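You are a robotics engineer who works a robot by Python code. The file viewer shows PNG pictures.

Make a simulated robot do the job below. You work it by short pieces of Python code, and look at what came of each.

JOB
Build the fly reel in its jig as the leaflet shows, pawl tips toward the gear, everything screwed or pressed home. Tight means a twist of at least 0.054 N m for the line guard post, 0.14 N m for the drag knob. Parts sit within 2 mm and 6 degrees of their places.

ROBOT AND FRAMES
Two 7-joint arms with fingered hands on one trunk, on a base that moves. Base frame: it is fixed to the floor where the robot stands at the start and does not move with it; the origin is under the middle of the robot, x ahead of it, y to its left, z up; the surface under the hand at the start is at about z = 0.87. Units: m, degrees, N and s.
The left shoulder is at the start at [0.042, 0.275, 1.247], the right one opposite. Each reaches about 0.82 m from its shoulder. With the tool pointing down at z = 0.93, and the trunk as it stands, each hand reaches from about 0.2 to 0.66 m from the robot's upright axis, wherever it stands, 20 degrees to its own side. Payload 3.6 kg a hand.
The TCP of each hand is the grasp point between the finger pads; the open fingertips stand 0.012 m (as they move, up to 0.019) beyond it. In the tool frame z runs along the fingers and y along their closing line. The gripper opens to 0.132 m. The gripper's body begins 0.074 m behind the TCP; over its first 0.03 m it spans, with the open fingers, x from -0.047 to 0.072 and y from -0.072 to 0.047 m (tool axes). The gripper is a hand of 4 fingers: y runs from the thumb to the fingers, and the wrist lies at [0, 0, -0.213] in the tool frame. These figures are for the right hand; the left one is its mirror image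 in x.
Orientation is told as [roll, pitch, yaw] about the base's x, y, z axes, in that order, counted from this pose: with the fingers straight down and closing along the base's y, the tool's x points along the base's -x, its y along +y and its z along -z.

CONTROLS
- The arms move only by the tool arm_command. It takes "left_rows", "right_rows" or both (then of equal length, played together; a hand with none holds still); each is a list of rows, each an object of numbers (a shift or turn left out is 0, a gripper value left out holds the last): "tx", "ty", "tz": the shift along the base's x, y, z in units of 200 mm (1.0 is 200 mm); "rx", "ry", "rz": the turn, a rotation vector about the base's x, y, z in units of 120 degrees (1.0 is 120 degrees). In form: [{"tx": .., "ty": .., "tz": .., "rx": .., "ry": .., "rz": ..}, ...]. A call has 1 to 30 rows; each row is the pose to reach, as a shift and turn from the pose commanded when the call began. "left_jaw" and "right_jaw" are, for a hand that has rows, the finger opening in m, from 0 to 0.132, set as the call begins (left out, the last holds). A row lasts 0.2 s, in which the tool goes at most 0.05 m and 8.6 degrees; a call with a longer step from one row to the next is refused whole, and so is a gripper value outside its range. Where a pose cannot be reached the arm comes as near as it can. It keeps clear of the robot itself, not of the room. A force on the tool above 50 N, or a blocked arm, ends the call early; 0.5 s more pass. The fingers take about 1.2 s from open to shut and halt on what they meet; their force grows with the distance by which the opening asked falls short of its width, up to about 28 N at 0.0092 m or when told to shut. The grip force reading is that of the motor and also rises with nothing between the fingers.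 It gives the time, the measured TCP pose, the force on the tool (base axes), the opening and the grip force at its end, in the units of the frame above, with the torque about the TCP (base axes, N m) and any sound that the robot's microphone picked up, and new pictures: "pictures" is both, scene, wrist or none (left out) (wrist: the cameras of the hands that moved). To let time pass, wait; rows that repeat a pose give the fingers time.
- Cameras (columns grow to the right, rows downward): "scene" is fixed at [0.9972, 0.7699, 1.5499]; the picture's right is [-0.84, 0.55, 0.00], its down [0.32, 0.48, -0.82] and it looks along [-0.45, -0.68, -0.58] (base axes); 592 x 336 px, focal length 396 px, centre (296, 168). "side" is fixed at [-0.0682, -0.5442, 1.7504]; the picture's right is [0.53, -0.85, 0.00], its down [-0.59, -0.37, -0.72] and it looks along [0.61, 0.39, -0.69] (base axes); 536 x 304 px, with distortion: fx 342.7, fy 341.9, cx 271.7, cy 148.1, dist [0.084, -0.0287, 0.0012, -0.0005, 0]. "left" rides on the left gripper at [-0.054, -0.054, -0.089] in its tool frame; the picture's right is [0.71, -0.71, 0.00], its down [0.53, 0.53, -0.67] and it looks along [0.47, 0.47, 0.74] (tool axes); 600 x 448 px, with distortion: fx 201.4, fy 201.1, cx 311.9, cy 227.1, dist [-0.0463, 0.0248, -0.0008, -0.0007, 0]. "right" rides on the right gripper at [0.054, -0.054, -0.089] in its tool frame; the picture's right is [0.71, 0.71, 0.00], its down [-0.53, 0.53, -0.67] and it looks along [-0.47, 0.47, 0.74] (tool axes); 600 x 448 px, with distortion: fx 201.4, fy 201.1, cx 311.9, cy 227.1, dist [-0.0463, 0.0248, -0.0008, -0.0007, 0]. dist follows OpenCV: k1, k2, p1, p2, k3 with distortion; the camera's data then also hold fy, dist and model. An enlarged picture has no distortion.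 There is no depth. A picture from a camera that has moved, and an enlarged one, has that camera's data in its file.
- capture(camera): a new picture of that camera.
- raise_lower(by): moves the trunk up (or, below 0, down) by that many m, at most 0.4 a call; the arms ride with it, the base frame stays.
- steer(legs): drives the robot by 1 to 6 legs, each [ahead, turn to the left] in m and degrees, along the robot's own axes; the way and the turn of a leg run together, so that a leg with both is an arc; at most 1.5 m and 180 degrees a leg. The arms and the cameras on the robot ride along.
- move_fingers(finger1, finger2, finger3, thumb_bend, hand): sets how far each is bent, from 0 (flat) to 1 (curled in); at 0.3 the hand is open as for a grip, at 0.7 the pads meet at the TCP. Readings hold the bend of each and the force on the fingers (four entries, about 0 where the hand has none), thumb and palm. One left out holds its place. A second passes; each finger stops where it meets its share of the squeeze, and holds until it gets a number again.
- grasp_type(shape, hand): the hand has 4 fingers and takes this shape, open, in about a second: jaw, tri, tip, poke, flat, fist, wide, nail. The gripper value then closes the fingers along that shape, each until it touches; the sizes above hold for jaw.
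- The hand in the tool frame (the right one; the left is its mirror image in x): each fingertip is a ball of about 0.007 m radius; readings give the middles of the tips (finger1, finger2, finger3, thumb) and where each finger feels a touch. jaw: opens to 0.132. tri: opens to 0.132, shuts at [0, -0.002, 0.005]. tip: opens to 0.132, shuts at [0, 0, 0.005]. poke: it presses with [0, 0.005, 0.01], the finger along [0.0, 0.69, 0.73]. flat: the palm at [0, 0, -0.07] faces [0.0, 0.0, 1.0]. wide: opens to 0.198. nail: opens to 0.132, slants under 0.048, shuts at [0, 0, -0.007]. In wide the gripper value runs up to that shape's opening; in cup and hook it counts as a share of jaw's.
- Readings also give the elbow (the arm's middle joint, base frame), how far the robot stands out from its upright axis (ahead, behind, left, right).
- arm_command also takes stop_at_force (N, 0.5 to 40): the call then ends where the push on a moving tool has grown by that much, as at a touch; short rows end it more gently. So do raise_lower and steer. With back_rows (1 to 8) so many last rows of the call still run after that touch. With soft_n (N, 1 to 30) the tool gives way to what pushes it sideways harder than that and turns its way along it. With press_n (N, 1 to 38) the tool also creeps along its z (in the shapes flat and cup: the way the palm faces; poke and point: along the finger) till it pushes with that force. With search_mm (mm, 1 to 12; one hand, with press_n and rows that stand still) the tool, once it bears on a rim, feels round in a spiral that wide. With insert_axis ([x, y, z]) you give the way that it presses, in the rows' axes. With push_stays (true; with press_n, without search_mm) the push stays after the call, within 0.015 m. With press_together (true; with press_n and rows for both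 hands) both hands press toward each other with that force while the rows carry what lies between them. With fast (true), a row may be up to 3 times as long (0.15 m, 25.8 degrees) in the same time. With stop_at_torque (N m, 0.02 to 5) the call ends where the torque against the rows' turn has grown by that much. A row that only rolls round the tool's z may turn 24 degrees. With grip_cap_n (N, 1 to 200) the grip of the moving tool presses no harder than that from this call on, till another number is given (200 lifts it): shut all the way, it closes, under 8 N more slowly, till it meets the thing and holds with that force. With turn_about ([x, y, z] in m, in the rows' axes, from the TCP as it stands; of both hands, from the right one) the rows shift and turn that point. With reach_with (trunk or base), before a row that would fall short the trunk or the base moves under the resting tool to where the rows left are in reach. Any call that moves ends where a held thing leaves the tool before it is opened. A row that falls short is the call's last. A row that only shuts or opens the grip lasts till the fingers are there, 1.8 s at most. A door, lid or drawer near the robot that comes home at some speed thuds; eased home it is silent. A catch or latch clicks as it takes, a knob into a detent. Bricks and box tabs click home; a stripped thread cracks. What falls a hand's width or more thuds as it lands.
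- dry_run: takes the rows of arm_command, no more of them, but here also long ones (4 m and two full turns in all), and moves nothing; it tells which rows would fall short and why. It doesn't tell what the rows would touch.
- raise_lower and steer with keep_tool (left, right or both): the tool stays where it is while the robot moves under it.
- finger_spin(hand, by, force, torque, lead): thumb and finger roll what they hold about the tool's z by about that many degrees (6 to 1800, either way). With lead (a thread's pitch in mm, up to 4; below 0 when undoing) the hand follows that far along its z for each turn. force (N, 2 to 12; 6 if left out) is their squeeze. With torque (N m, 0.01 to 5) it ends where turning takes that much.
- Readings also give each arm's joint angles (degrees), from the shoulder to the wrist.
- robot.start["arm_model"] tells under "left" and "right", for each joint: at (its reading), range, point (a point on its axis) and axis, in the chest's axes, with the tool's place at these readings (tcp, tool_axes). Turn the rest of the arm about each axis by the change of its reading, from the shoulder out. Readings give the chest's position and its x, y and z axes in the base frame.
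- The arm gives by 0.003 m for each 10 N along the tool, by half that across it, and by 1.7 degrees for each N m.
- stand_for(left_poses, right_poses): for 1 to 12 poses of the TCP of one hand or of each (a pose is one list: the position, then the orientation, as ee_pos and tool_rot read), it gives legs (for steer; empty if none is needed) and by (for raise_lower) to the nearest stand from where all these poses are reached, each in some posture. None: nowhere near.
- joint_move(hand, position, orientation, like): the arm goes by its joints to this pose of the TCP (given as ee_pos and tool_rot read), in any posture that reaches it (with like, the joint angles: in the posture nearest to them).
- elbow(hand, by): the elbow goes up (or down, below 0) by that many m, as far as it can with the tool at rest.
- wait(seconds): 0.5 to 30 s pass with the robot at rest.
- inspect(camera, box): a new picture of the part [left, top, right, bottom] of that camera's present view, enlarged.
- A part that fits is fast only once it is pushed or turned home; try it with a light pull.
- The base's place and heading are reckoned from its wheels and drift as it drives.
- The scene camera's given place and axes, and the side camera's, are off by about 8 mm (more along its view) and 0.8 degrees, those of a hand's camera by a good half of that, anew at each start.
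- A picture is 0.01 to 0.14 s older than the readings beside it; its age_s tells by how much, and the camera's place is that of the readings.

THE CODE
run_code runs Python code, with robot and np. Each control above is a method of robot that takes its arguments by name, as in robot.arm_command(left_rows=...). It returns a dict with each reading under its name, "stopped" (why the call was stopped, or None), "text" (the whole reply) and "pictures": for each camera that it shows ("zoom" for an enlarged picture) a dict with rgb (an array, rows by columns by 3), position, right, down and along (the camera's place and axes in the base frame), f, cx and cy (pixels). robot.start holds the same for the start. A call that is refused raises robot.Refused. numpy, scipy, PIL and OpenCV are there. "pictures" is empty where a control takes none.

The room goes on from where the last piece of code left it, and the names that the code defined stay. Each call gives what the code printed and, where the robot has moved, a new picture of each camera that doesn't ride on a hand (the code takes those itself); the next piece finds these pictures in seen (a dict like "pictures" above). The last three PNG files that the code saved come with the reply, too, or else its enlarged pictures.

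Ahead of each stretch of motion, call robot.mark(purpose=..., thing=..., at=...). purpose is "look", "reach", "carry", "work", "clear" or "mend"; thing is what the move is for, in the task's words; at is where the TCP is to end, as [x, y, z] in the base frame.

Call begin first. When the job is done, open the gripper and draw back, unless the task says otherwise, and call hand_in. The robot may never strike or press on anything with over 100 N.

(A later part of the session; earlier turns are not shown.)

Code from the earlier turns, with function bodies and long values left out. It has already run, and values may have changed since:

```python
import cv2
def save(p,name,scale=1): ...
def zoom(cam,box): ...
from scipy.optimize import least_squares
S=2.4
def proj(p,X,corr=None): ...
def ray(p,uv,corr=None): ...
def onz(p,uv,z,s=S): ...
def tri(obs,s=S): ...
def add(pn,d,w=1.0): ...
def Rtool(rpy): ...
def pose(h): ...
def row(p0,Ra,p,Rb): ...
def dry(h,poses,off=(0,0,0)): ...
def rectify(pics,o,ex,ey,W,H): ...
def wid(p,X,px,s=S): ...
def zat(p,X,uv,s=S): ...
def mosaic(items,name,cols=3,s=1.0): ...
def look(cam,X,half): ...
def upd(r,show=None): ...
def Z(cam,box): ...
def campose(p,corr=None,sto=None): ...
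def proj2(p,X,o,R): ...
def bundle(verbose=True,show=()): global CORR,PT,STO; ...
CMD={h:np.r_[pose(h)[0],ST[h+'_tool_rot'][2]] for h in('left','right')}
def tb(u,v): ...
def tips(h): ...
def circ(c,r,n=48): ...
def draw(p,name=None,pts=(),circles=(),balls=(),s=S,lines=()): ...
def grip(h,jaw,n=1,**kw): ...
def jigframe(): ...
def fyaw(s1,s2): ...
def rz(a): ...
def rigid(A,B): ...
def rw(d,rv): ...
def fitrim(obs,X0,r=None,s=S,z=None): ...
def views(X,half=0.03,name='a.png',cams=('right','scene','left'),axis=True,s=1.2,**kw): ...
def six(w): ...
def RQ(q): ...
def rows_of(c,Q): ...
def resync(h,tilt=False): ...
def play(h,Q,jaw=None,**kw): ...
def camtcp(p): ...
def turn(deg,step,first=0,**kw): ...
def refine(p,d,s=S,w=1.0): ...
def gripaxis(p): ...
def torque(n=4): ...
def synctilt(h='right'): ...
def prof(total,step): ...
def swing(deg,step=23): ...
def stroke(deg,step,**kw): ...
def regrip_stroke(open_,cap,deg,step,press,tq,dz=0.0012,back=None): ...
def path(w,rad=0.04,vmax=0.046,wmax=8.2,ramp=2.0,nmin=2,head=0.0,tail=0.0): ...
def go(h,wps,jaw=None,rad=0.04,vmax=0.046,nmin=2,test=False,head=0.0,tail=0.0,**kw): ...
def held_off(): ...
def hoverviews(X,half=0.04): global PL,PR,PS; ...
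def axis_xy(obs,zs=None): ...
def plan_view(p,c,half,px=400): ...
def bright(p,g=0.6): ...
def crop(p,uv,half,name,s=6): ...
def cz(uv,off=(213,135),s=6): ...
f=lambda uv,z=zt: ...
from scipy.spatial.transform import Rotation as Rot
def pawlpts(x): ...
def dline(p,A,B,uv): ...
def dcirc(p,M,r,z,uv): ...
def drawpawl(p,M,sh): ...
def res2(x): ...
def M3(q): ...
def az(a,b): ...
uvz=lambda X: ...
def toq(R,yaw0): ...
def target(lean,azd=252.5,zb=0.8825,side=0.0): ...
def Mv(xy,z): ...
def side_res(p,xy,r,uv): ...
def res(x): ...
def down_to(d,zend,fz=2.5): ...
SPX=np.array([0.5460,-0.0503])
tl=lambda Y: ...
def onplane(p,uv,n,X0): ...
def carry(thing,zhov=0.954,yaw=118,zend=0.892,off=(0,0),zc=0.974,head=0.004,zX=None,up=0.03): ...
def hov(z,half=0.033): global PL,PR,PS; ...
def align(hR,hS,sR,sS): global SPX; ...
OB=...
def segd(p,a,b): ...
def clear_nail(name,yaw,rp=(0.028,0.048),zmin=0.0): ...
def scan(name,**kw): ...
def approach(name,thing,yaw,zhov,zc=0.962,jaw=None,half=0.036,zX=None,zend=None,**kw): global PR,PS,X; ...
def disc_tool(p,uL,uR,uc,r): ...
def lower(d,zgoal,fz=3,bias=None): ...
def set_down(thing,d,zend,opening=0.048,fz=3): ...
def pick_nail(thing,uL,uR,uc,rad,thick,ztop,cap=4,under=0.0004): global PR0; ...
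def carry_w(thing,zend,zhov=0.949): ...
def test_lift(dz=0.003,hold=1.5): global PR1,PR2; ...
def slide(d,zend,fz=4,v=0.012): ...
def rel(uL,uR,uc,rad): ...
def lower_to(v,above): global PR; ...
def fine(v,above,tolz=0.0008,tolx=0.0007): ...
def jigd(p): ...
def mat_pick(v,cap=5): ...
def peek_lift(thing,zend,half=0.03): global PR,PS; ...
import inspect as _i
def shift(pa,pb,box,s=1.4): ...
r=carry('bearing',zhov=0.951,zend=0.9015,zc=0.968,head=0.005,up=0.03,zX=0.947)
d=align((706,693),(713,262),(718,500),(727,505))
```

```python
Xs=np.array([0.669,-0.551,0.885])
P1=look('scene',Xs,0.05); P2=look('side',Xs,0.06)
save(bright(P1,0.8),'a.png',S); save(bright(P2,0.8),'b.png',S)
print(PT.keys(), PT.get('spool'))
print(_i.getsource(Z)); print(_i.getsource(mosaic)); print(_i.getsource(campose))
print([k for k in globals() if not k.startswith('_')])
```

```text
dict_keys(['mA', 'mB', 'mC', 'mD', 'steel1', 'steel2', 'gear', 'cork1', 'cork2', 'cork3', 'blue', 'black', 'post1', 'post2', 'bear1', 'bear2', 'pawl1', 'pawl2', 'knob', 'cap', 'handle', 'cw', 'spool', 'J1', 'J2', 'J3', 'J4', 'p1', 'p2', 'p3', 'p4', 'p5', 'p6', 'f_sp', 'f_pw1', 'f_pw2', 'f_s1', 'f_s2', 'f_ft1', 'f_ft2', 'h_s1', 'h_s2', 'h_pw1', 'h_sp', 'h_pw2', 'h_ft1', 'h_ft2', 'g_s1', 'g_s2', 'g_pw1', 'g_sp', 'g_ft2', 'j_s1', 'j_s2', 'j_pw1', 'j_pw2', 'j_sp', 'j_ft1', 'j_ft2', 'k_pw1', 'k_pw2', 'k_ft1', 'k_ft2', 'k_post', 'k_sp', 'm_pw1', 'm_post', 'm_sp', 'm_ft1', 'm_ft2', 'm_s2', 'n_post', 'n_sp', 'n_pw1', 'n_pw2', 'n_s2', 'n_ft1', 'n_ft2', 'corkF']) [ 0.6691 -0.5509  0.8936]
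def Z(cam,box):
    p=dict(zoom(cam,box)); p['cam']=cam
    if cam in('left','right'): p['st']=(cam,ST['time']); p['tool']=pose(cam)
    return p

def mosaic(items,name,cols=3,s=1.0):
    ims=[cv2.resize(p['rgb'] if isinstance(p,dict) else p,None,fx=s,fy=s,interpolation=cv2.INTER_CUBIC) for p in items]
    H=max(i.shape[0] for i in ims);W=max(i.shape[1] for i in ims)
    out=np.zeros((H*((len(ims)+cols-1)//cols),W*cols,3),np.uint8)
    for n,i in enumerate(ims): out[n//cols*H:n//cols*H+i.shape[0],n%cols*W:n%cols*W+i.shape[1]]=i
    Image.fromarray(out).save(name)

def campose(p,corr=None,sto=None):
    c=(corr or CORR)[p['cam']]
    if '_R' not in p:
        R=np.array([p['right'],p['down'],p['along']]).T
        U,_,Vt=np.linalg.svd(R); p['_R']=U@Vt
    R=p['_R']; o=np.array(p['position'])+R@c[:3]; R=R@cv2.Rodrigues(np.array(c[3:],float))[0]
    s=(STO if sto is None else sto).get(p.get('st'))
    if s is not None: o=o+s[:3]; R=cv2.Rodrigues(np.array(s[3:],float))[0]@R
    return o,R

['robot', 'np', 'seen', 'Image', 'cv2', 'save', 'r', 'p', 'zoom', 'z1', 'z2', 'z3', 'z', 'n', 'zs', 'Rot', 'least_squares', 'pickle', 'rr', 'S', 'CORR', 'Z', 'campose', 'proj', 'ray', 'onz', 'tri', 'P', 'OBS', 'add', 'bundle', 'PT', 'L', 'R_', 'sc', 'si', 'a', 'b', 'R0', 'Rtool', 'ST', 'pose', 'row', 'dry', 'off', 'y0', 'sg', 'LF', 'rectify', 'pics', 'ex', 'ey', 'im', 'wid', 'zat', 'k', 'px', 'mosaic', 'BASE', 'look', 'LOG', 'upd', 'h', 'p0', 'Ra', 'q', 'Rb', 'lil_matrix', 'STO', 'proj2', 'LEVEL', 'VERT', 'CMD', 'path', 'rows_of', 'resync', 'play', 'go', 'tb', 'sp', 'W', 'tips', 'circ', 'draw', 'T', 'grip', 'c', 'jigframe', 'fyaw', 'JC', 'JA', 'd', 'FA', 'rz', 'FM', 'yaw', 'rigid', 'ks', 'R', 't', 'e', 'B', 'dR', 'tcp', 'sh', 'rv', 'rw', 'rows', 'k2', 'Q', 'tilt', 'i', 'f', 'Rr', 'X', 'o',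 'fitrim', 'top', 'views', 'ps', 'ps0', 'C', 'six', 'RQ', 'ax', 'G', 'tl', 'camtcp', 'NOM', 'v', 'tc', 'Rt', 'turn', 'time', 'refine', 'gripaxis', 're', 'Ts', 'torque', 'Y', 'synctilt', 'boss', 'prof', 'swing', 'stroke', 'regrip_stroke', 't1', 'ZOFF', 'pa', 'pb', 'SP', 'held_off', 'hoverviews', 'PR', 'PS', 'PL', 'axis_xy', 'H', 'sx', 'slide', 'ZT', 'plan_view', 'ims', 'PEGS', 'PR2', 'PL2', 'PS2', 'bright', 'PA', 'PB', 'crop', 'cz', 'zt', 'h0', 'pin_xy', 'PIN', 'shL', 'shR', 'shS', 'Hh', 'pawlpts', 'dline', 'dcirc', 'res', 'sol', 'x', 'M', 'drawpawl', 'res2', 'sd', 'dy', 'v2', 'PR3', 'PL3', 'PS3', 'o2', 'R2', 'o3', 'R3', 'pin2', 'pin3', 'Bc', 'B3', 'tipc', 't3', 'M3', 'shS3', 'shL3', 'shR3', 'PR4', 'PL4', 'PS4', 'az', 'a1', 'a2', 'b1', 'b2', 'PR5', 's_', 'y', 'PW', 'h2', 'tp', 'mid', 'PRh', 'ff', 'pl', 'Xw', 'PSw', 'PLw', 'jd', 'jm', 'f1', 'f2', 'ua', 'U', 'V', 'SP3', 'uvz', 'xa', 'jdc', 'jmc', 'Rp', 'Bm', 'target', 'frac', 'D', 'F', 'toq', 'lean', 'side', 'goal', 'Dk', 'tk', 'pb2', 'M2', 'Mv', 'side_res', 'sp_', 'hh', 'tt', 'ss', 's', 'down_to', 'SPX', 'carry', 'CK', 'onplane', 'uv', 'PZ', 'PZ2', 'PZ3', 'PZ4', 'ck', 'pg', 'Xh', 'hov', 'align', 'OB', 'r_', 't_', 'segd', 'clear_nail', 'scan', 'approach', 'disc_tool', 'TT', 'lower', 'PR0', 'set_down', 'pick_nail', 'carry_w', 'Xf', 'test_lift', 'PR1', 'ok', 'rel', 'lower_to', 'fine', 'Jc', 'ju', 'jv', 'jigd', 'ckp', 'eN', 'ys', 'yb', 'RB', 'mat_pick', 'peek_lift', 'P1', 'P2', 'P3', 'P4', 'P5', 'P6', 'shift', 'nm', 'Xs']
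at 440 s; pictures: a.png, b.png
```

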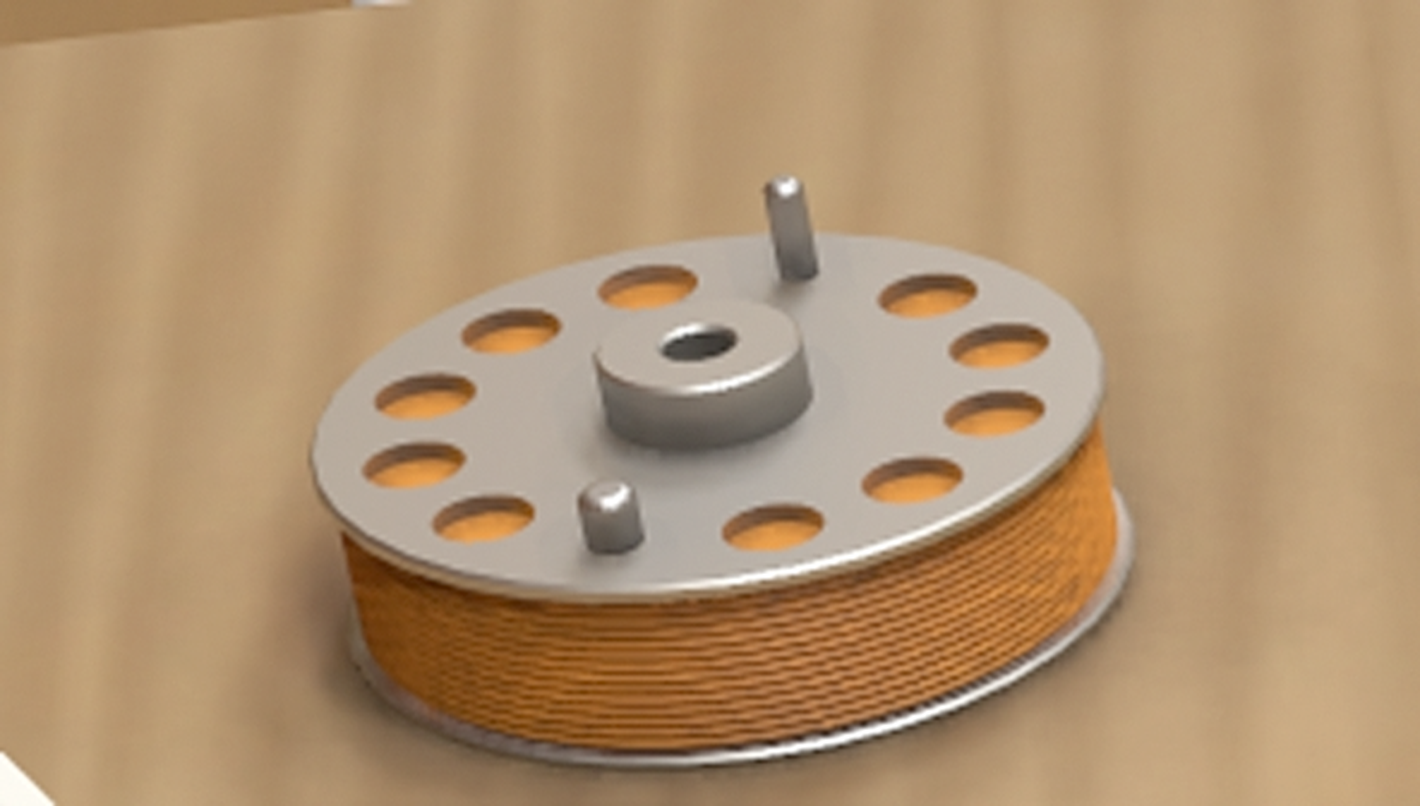

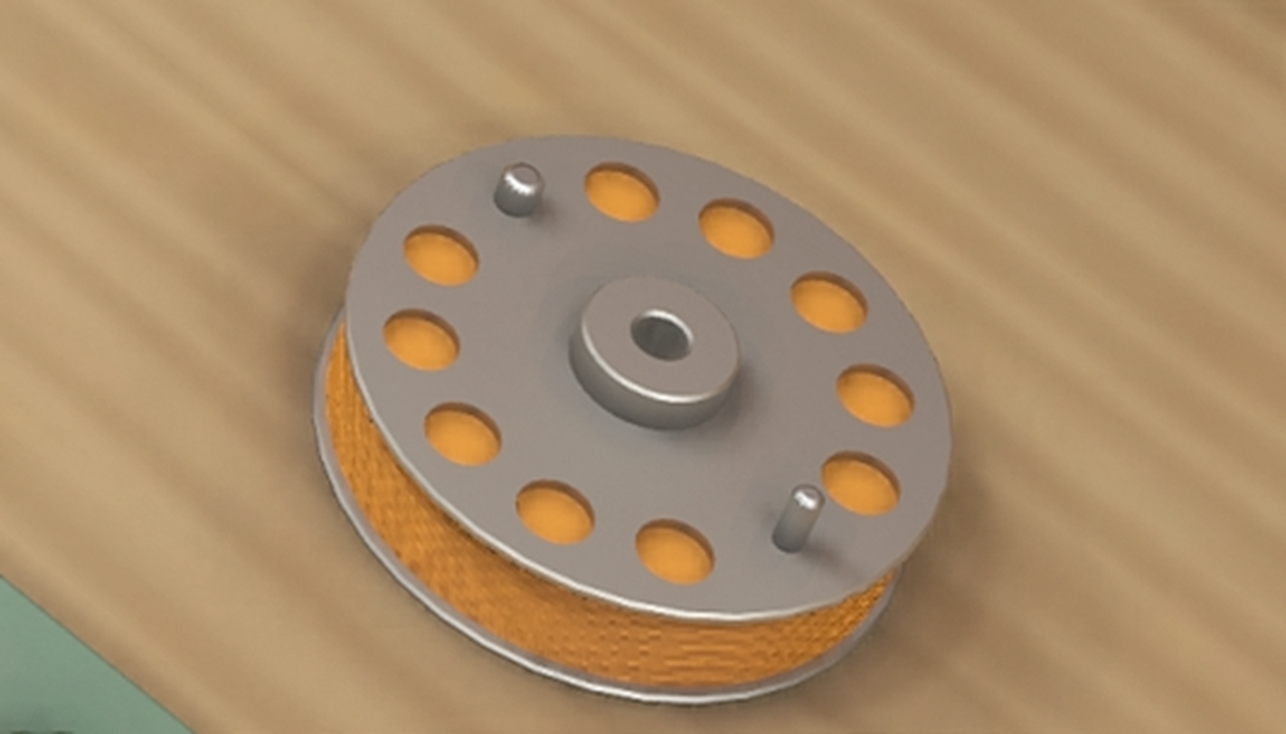

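```python
SPL={}
for k_,a,b in (('hub',(698,342),(661,335)),('short',(607,492),(522,175)),('long',(784,184),(807,495)),('shortb',(613,538),(516,200)),('longb',(798,270),(790,540)),('hA',(773,527),(441,256)),('hB',(648,286),(860,484))):
    SPL[k_]=tri([(P1,a),(P2,b)]); print(k_,SPL[k_], (proj(P1,SPL[k_])*S-a).round(1),(proj(P2,SPL[k_])*S-b).round(1))
print(az(SPL['hub'],SPL['long']),az(SPL['hub'],SPL['short']),np.linalg.norm((SPL['long']-SPL['short'])[:2]))
c=SPL['hub']
draw(P1,'a.png',circles=[(np.r_[c[:2],0.8855],0.049),(np.r_[c[:2],0.8635],0.049),(c,0.013)])
q1=Z('side',[212,78,300,146]); q2=Z('scene',[150,170,240,310])
mosaic([draw(q1,s=2.4)],'b.png',1); mosaic([draw(q2,s=2.4)],'c.png',1)
```

```text
hub [ 0.6692 -0.5509  0.8935] [-1.2 -0.7] [-0.8  0.6]
short [ 0.6906 -0.5216  0.8917] [-1.3 -0.8] [-0.8  0.6]
long [ 0.6476 -0.5797  0.8974] [-0.5 -0.3] [-0.3  0.3]
shortb [ 0.6908 -0.5223  0.8852] [-0.9 -0.5] [-0.6  0.4]
longb [ 0.6478 -0.5804  0.8852] [-0.9 -0.6] [-0.7  0.5]
hA [ 0.6732 -0.5154  0.8847] [-0.5 -0.3] [-0.3  0.2]
hB [ 0.665  -0.5869  0.8848] [-0.2 -0.1] [-0.1  0.1]
233.2664625548183 53.84224907531728 0.07224733898857008
at 440 s; pictures: a.png, b.png, c.png
```

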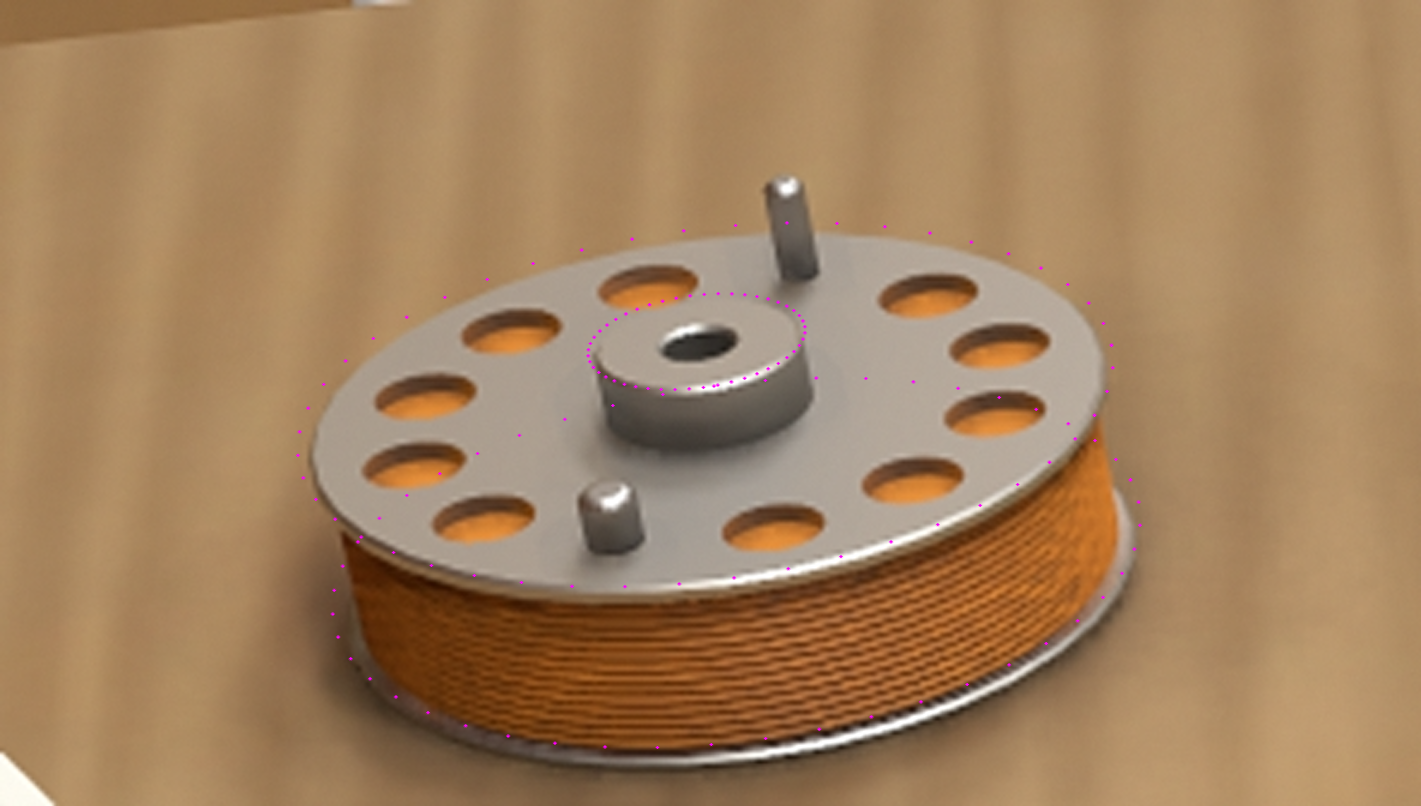

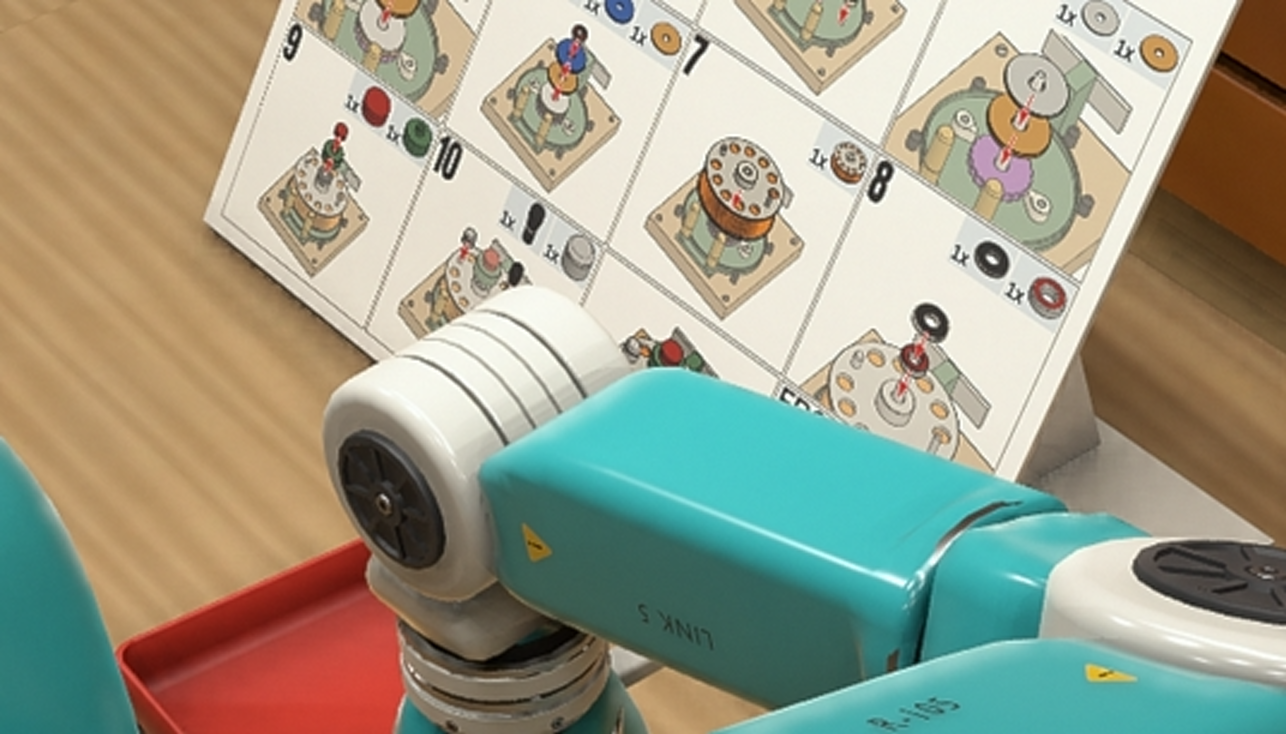

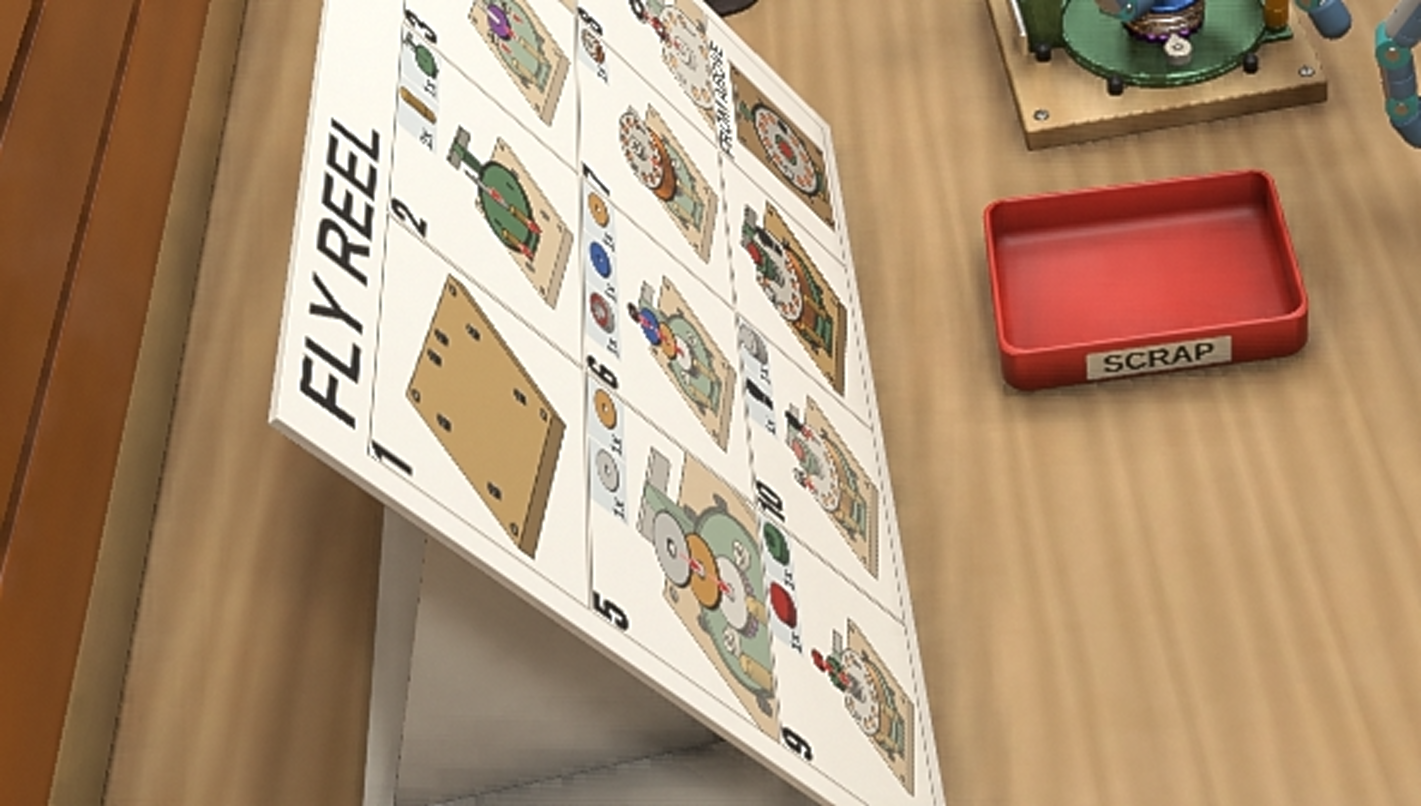

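```python
c=CMD['right'].copy(); print(c)
HB=SPL['hub']
for yw in (96.5,6.5,186.5):
    Q=path([c,[c[0],c[1],0.962,c[3]],[HB[0],HB[1],0.95,yw],[HB[0],HB[1],0.879,yw]],0.03,0.046)
    print(yw,len(Q),robot.dry_run(right_rows=rows_of(c,Q))['text'][:700])
def P6_(x,y,z,yw): return [float(x),float(y),float(z),0.0,0.0,float((yw+180)%360-180)]
print(robot.stand_for(right_poses=[P6_(HB[0],HB[1],0.877,96.5)])['text'])
print(robot.stand_for(right_poses=[P6_(HB[0],HB[1],0.877,96.5),P6_(*SPX,0.985,115.5),P6_(*SPX,0.905,115.5),P6_(0.345,-0.467,0.875,90),P6_(*SPX,0.94,297),P6_(*SPX,0.94,27)])['text'])
print(robot.start['arm_model']['right'])
```

```text
[  0.5451  -0.0498   0.9015 118.       0.       0.    ]
96.5 16 every row is in reach
right fingertips at the last pose, as now bent (base frame): [[0.68, -0.646, 0.888], [0.647, -0.554, 0.887], [0.658, -0.456, 0.888], [0.691, -0.549, 0.885]]
6.5 19 right hand would fall short: row 19 (row 19: the arm is stretched; short by 0.006 m and 0.0 degrees; the last pose is in reach with the trunk moved by -0.05 m; with reach_with the robot looks for a place from which the rows are in reach)
right fingertips at the last pose, as now bent (base frame): [[0.575, -0.562, 0.888], [0.666, -0.53, 0.887], [0.764, -0.541, 0.888], [0.671, -0.573, 0.885]]
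186.5 16 every row is in reach
right fingertips at the last pose, as now bent (base frame): [[0.763, -0.541, 0.888], [0.671, -0.573, 0.887], [0.573, -0.562, 0.888], [0.666, -0.53, 0.885]]
legs: [[0.0, -45.0], [0.1061, 0.0], [0.0, 45.0]]
by: -0.1
legs: [[0.0, -26.6], [0.1677, 0.0], [0.0, 26.6]]
by: 0.0
{'at': [53.47, 82.14, -28.82, 106.93, -82.33, 109.43, 128.41], 'range': [[-66.0, 170.0], [-23.0, 147.0], [-147.0, 147.0], [2.0, 144.0], [-164.0, 164.0], [-115.0, 115.0], [-172.0, 172.0]], 'point': [[0.0189, -0.2145, 0.0015], [0.0351, -0.2801, 0.0093], [0.0669, -0.3681, 0.0118], [0.1666, -0.5639, 0.0284], [0.2513, -0.5334, 0.0637], [0.3953, -0.4187, 0.1305], [0.3959, -0.4187, 0.0755]], 'axis': [[-0.0003, -0.9553, 0.2956], [-0.5947, -0.2375, -0.7681], [0.3402, -0.94, 0.0273], [-0.3516, -0.1002, 0.9308], [0.7353, 0.5857, 0.3409], [-0.6211, 0.7837, -0.0068], [0.0111, 0.0001, -0.9999]], 'slides': [False, False, False, False, False, False, False], 'tcp': [0.3977, -0.4186, -0.0824], 'tool_axes': [[-0.9999, 0.0001, -0.0111], [0.0001, 1.0, 0.0001], [0.0111, 0.0001, -0.9999]]}
at 440 s; pictures: scene, side
```

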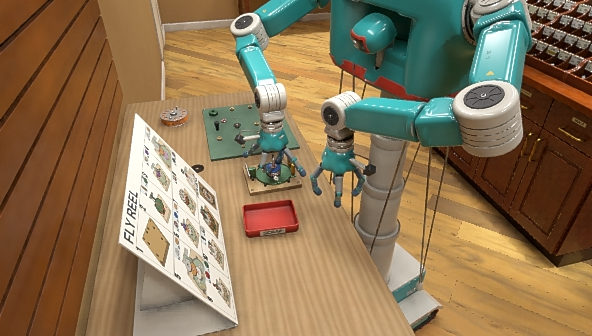

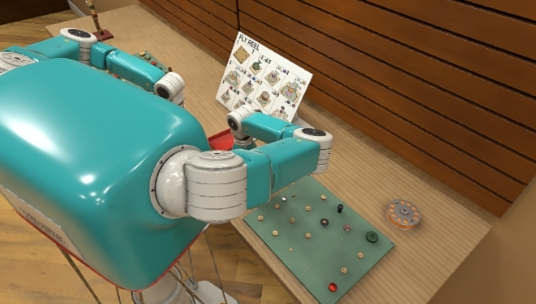

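```python
ps=dict(seen['scene']); ps['cam']='scene'
for uv in ((135,105),(120,170),(100,280),(190,98),(260,92)):
    print(uv,onz(ps,uv,0.8625,s=1))
c=CMD['right'].copy()
u=HB[:2]-c[:2]; u/=np.linalg.norm(u)
go('right',[[c[0],c[1],0.962,c[3]],[*(c[:2]+u*0.05),0.985,116],[HB[0],HB[1],0.99,96.5]],rad=0.02,head=0.008,test=True)
```

```text
(135, 105) [ 0.7585 -0.7515  0.8625]
(120, 170) [ 0.9097 -0.3303  0.8625]
(100, 280) [1.0408 0.0677 0.8625]
(190, 98) [ 0.5569 -0.6976  0.8625]
(260, 92) [ 0.2935 -0.5977  0.8625]
16 every row is in reach
at 440 s; pictures: scene, side
```

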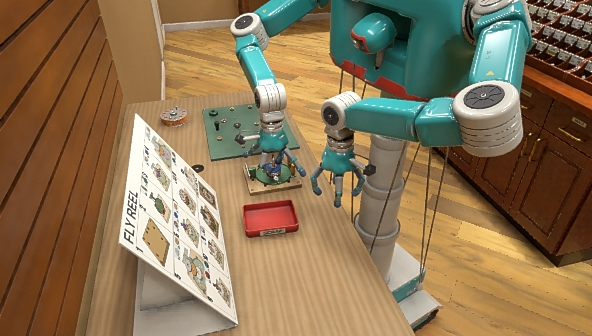

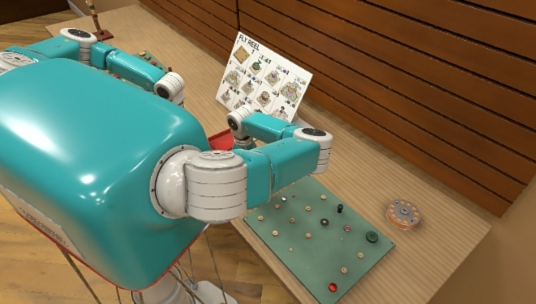

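```python
robot.mark(purpose='reach',thing='spool',at=[HB[0],HB[1],0.880])
r=go('right',[[c[0],c[1],0.968,c[3]],[*(c[:2]+u*0.05),0.985,116],[HB[0],HB[1],0.99,96.5]],rad=0.02,head=0.008)
if not r['stopped']:
    r=upd(robot.grasp_type(shape='jaw',hand='right'),'right'); print(r['right_fingertips'])
    r=upd(robot.raise_lower(by=-0.06,keep_tool='left'),'right'); print(r['text'])
    resync('right')
    X=HB.copy()
    PR=look('right',X-[0,0,0.008],0.062); PS=look('scene',X,0.06); PD=look('side',X,0.07)
    save(bright(PR,0.8),'a.png',S); save(bright(PS,0.8),'b.png',S); save(bright(PD,0.8),'c.png',S)
```

```text
t 443.6 stop: None | pos [0.6697, -0.5521, 0.9884] rot [0.4, 0.3, 96.7] F [-0.2, 0.1, 0.1] T [-0.02, -0.01, 0.0] gap 0.0299 grip 0.2 ff [0.1, 0.0, 0.0, 0.0, 0.0, 0.0]
   > right joints allow a turn about the tool's z of: [180.0, -160.0]
   meas-cmd mm [ 0.5 -1.2 -1.6] q [58.9, 61.1, -66.8, 47.0, -89.4, 76.2, -10.3]
t 444.5 stop: None | pos [0.6691, -0.5517, 0.9883] rot [0.5, 0.3, 96.7] F [0.1, -0.9, -0.3] T [-0.01, 0.01, 0.02] gap 0.1315 grip 0.1 ff [0.0, 0.0, 0.0, 0.0, 0.0, 0.0]
[[0.0726, 0.0003, 0.0054], [0.0005, 0.0712, 0.0067], [-0.0741, 0.0, 0.0047], [0.0005, -0.0709, 0.006]]
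t 446.1 stop: None | pos [0.669, -0.5513, 0.9312] rot [0.4, 0.3, 96.7] F [0.1, 0.0, -0.3] T [-0.03, -0.02, -0.01] gap 0.1319 grip 0.0 ff [0.0, 0.0, 0.0, 0.0, 0.1, 0.0]
time: 446.1
left_ee_pos: [0.5049, 0.1828, 0.9519]
left_tool_rot: [0.1, -0.2, 144.8]
left_contact_force: [0.3, 0.3, -0.9]
left_ft_torque: [-0.02, -0.01, 0.01]
left_finger_gap: 0.0694
left_finger_force: 0.0
left_shape: jaw
left_bend: [0.49, 0.49, 0.49, 0.49]
left_finger forces: [0.1, 0.0, 0.1, 0.0, 0.0, 0.0]
left_fingertips: [[-0.0405, -0.0008, 0.0052], [-0.0002, 0.0406, 0.0056], [0.0408, -0.0003, 0.0053], [-0.0001, -0.0408, 0.0048]]
left_joint angles: [66.9, 52.8, -77.4, 120.0, -104.3, 81.1, 135.9]
left_elbow: [0.4335, 0.4589, 1.2189]
right_ee_pos: [0.669, -0.5513, 0.9312]
right_tool_rot: [0.4, 0.3, 96.7]
right_contact_force: [0.1, 0.0, -0.3]
right_ft_torque: [-0.03, -0.02, -0.01]
right_finger_gap: 0.1319
right_finger_force: 0.0
right_shape: jaw
right_bend: [0.3, 0.3, 0.3, 0.3]
right_finger forces: [0.0, 0.0, 0.0, 0.0, 0.1, 0.0]
right_fingertips: [[0.0726, 0.0003, 0.0054], [-0.0006, 0.0733, 0.0048], [-0.0726, -0.0002, 0.0048], [-0.0003, -0.0729, 0.006]]
right_joint angles: [59.2, 61.6, -67.2, 48.0, -89.0, 76.2, -9.7]
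right_elbow: [0.393, -0.5059, 1.2144]
trunk travel left (down, up): [-0.533, 0.143]
robot x, y, heading: [0.1386, 0.0019, -0.1]
stands out: [0.614, 0.26, 0.525, 0.631]
chest position: [0.1439, -0.0022, 1.256]
chest axes: [[1.0, -0.002, -0.0066], [0.002, 1.0, 0.0], [0.0066, 0.0, 1.0]]
at 446 s; pictures: scene, side, a.png, b.png, c.png
```

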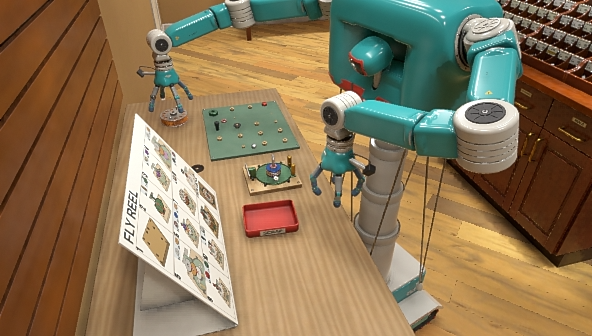

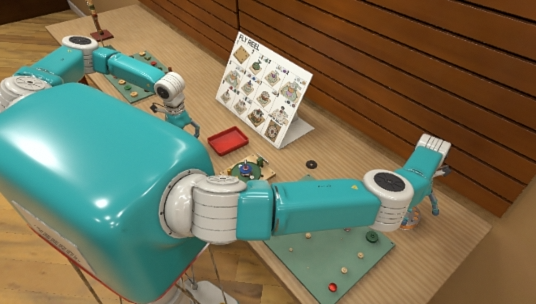

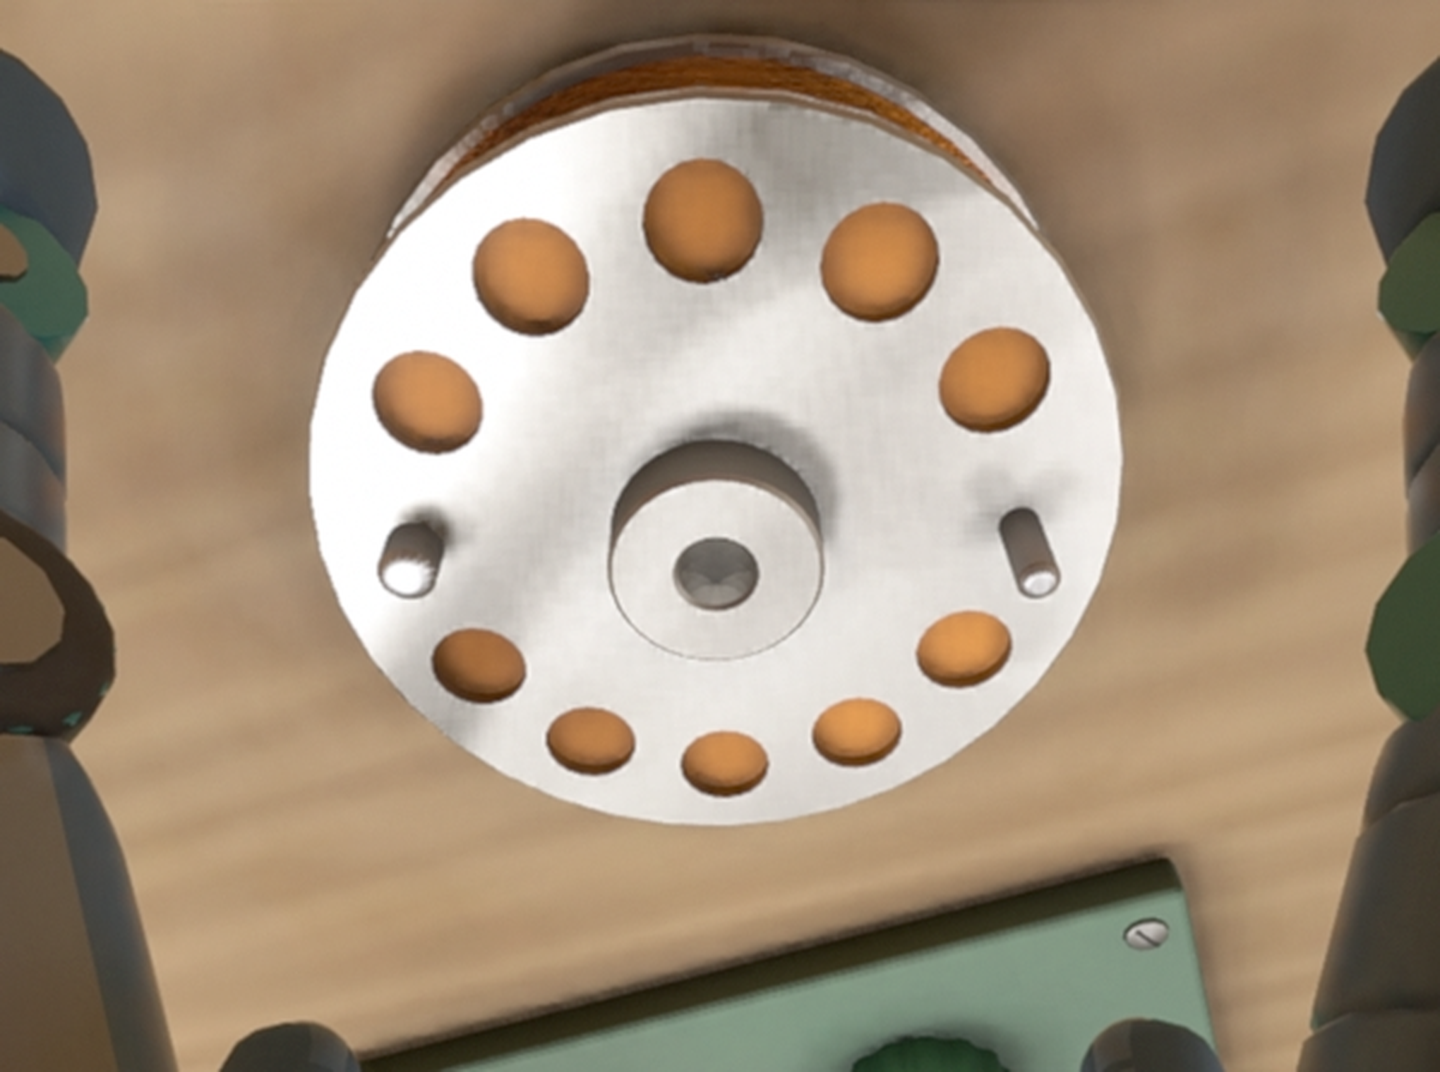

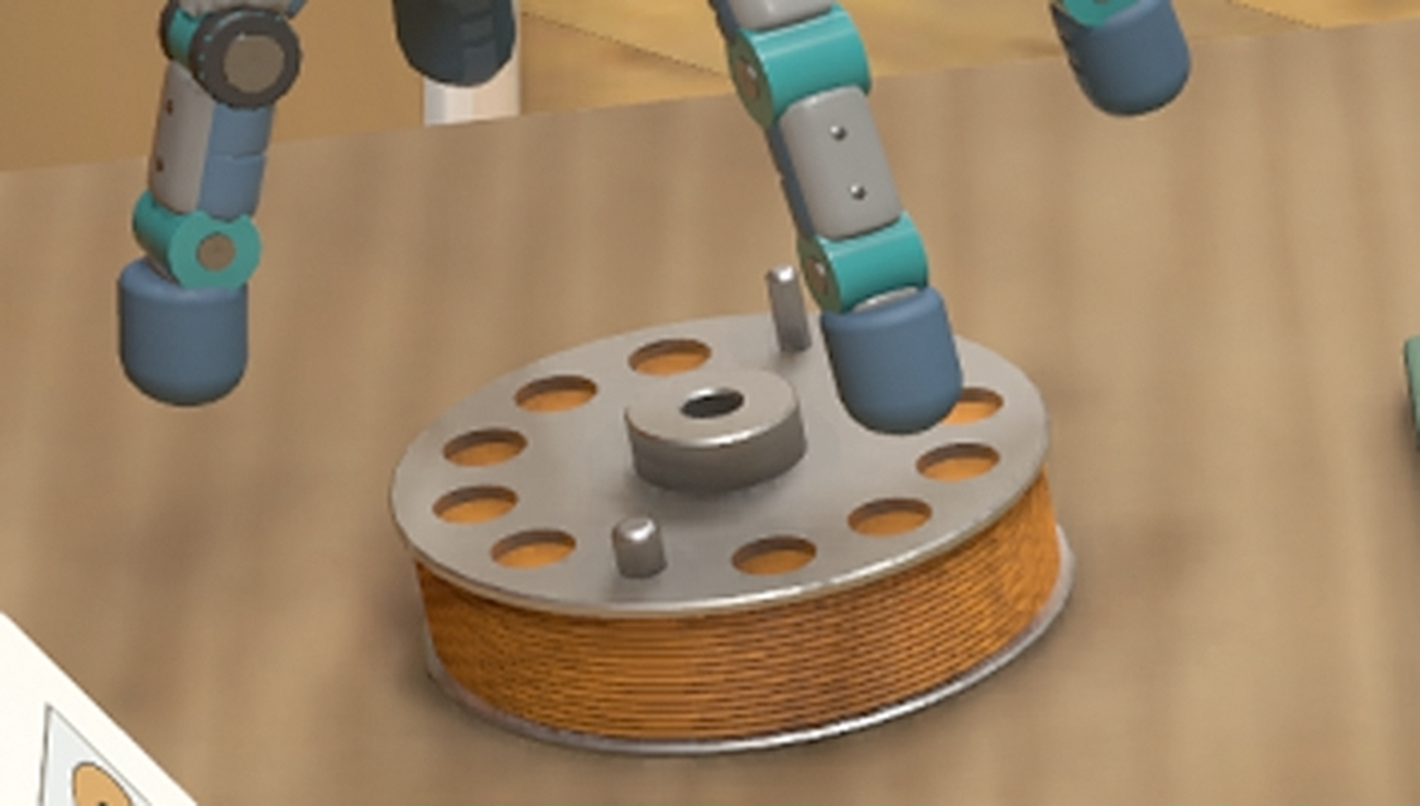

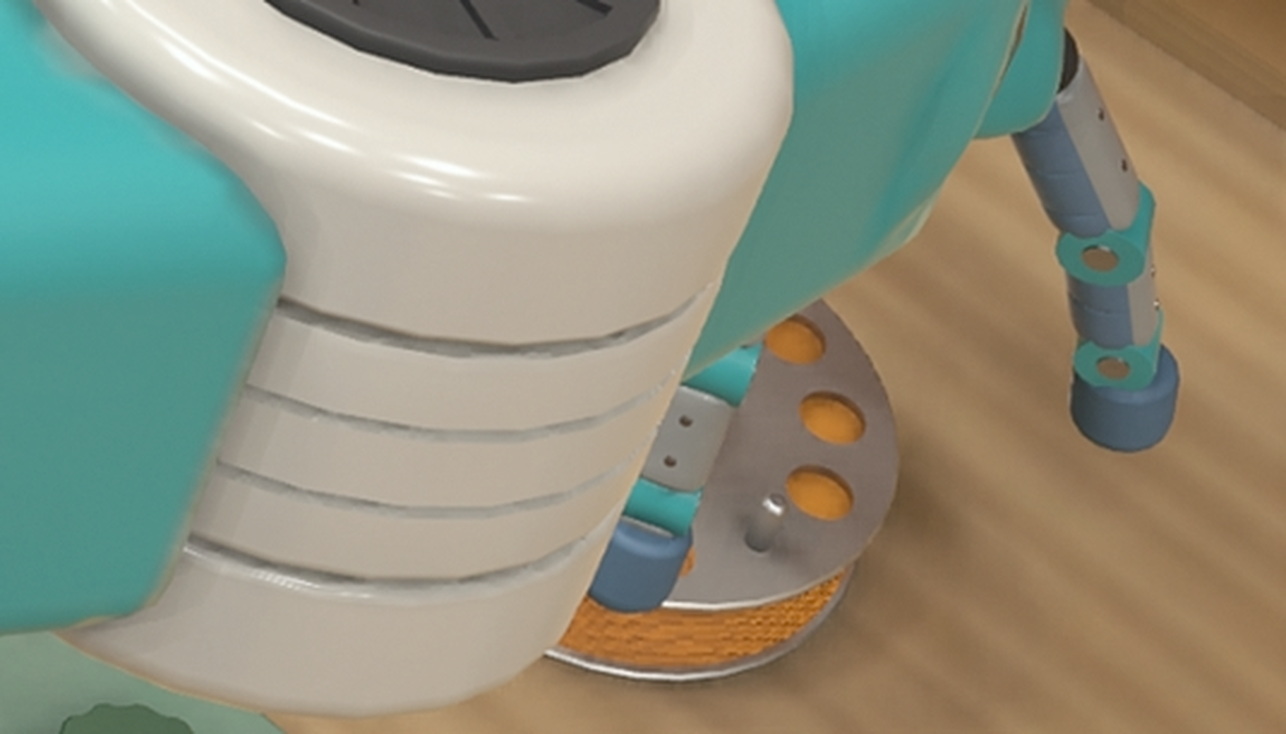

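```python
HANG=np.array([30,60,90,120,150,210,240,270,300,330.])
def spoolpts(x,rh=0.036):
    R=Rot.from_rotvec([x[4],x[5],0]).as_matrix()@Rot.from_euler('z',x[3],degrees=True).as_matrix()
    return x[:3]+np.c_[rh*np.cos(np.radians(HANG)),rh*np.sin(np.radians(HANG)),0*HANG]@R.T, R
def holes(p):
    hsv=cv2.cvtColor(p['rgb'],cv2.COLOR_RGB2HSV); m=((hsv[...,1]>105)&(hsv[...,0]<24)).astype(np.uint8)
    m=cv2.morphologyEx(m,cv2.MORPH_OPEN,np.ones((3,3),np.uint8)); out=[]
    for cn in cv2.findContours(m,cv2.RETR_EXTERNAL,cv2.CHAIN_APPROX_NONE)[0]:
        A=cv2.contourArea(cn)
        if A<150 or len(cn)<12: continue
        (x_,y_),(a,b),t=cv2.fitEllipse(cn)
        if abs(A/(np.pi*a*b/4)-1)<0.04 and max(a,b)<110 and min(a,b)/max(a,b)>0.3: out.append((x_+0.5,y_+0.5))
    return np.array(out)
def fitspool(p,x0,rh=0.036):
    Hs=holes(p); x=np.array(x0,float)
    for it in range(3):
        q=proj(p,spoolpts(x,rh)[0]); D=np.linalg.norm(Hs[:,None]-q[None],axis=2); j=D.argmin(1); ok=D.min(1)<(30 if it==0 else 6)
        sol=least_squares(lambda x:(proj(p,spoolpts(x,rh)[0])[j[ok]]-Hs[ok]).ravel(),x,x_scale=[1e-3]*3+[1,0.01,0.01]); x=sol.x
    print('n',ok.sum(),'rms',np.sqrt(np.mean(sol.fun**2)).round(2),'flange centre',x[:3],'long pin az',x[3].round(1),'tilt deg',np.degrees(x[4:]).round(2)); return x
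xs=fitspool(PR,[HB[0],HB[1],0.885,233.5,0,0])
print(gripaxis(PR),tri([(PR,(716,573)),(PS,(712,402))]))
Rs=spoolpts(xs)[1]
draw(PR,'a.png',pts=list(spoolpts(xs)[0])+[xs[:3]+Rs@[0,0,0.0085],xs[:3]+Rs@[0.036,0,0.012],xs[:3]+Rs@[-0.036,0,0.006]],circles=[(xs[:3],0.048)])
```

```text
n 10 rms 0.05 flange centre [ 0.6691 -0.5505  0.8837] long pin az 233.6 tilt deg [0.19 0.11]
[ 0.6688 -0.5512  0.9289] [ 0.6692 -0.5509  0.8935]
at 446 s; pictures: a.png
```

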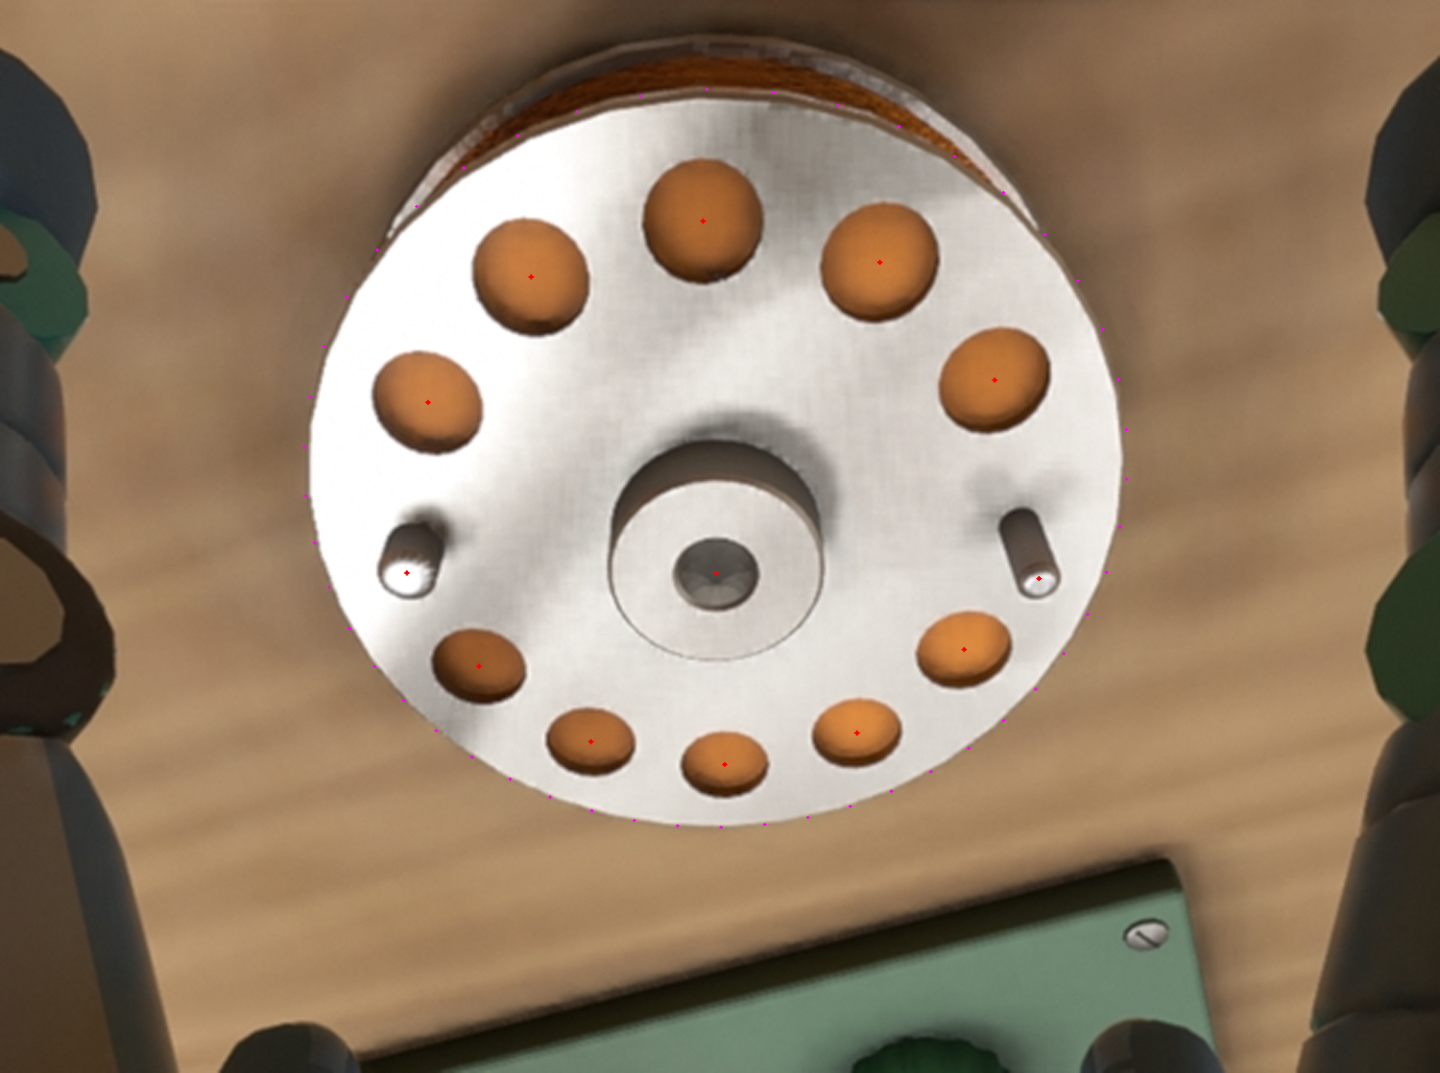

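```python
tc=gripaxis(PR); c=CMD['right'].copy()
e=c[:3]+np.r_[(xs[:3]-tc)[:2],xs[2]-0.005-tc[2]]
r=go('right',[[*e,c[3]]],jaw=0.116,tail=0.003,head=0.01,grip_cap_n=200)
if not r['stopped']:
    r=grip('right',0.0,grip_cap_n=14)
    PR=look('right',X-[0,0,0.008],0.06); PS=look('scene',X,0.06)
    save(bright(PS,0.8),'b.png',S)
    xs=fitspool(PR,xs); print(gripaxis(PR))
    draw(PR,'a.png',pts=list(spoolpts(xs)[0]))
```

```text
t 447.8 stop: None | pos [0.6696, -0.5504, 0.8796] rot [0.5, 0.3, 96.7] F [-0.1, -0.3, 0.0] T [0.01, 0.01, -0.01] gap 0.1154 grip 0.1 ff [0.1, 0.0, 0.0, 0.0, 0.0, 0.0]
   > right joints allow a turn about the tool's z of: [180.0, -150.0]
   meas-cmd mm [ 0.3  0.2 -1.4] q [56.5, 55.4, -67.6, 39.1, -89.2, 71.7, -13.8]
t 450.0 stop: None | pos [0.6695, -0.5506, 0.8797] rot [0.5, 0.3, 96.7] F [0.5, -0.2, -0.1] T [0.0, 0.01, 0.03] gap 0.0836 grip 14.4 ff [13.0, 12.8, 12.9, 0.1, 12.8, 0.0]
   > left_mean force: [0.13, -0.02, 0.12]
   > right_mean force: [0.09, -0.13, -0.01]
   > right_touch: [[0.0442, 0.0, 0.0045], [0.0001, 0.0454, 0.0037], [-0.044, 0.0001, 0.0046], [0.0001, -0.0465, -0.0045]]
   > right joints allow a turn about the tool's z of: [180.0, -150.0]
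   tips mm [[48.1, 0.3, 5.5], [-0.5, 48.6, 4.9], [-48.2, 0.1, 5.4], [0.8, -48.7, 5.4]]
n 10 rms 0.14 flange centre [ 0.67   -0.5507  0.8859] long pin az 233.4 tilt deg [ 0.36 -0.9 ]
[ 0.6699 -0.551   0.8795]
at 450 s; pictures: scene, side, b.png, a.png
```

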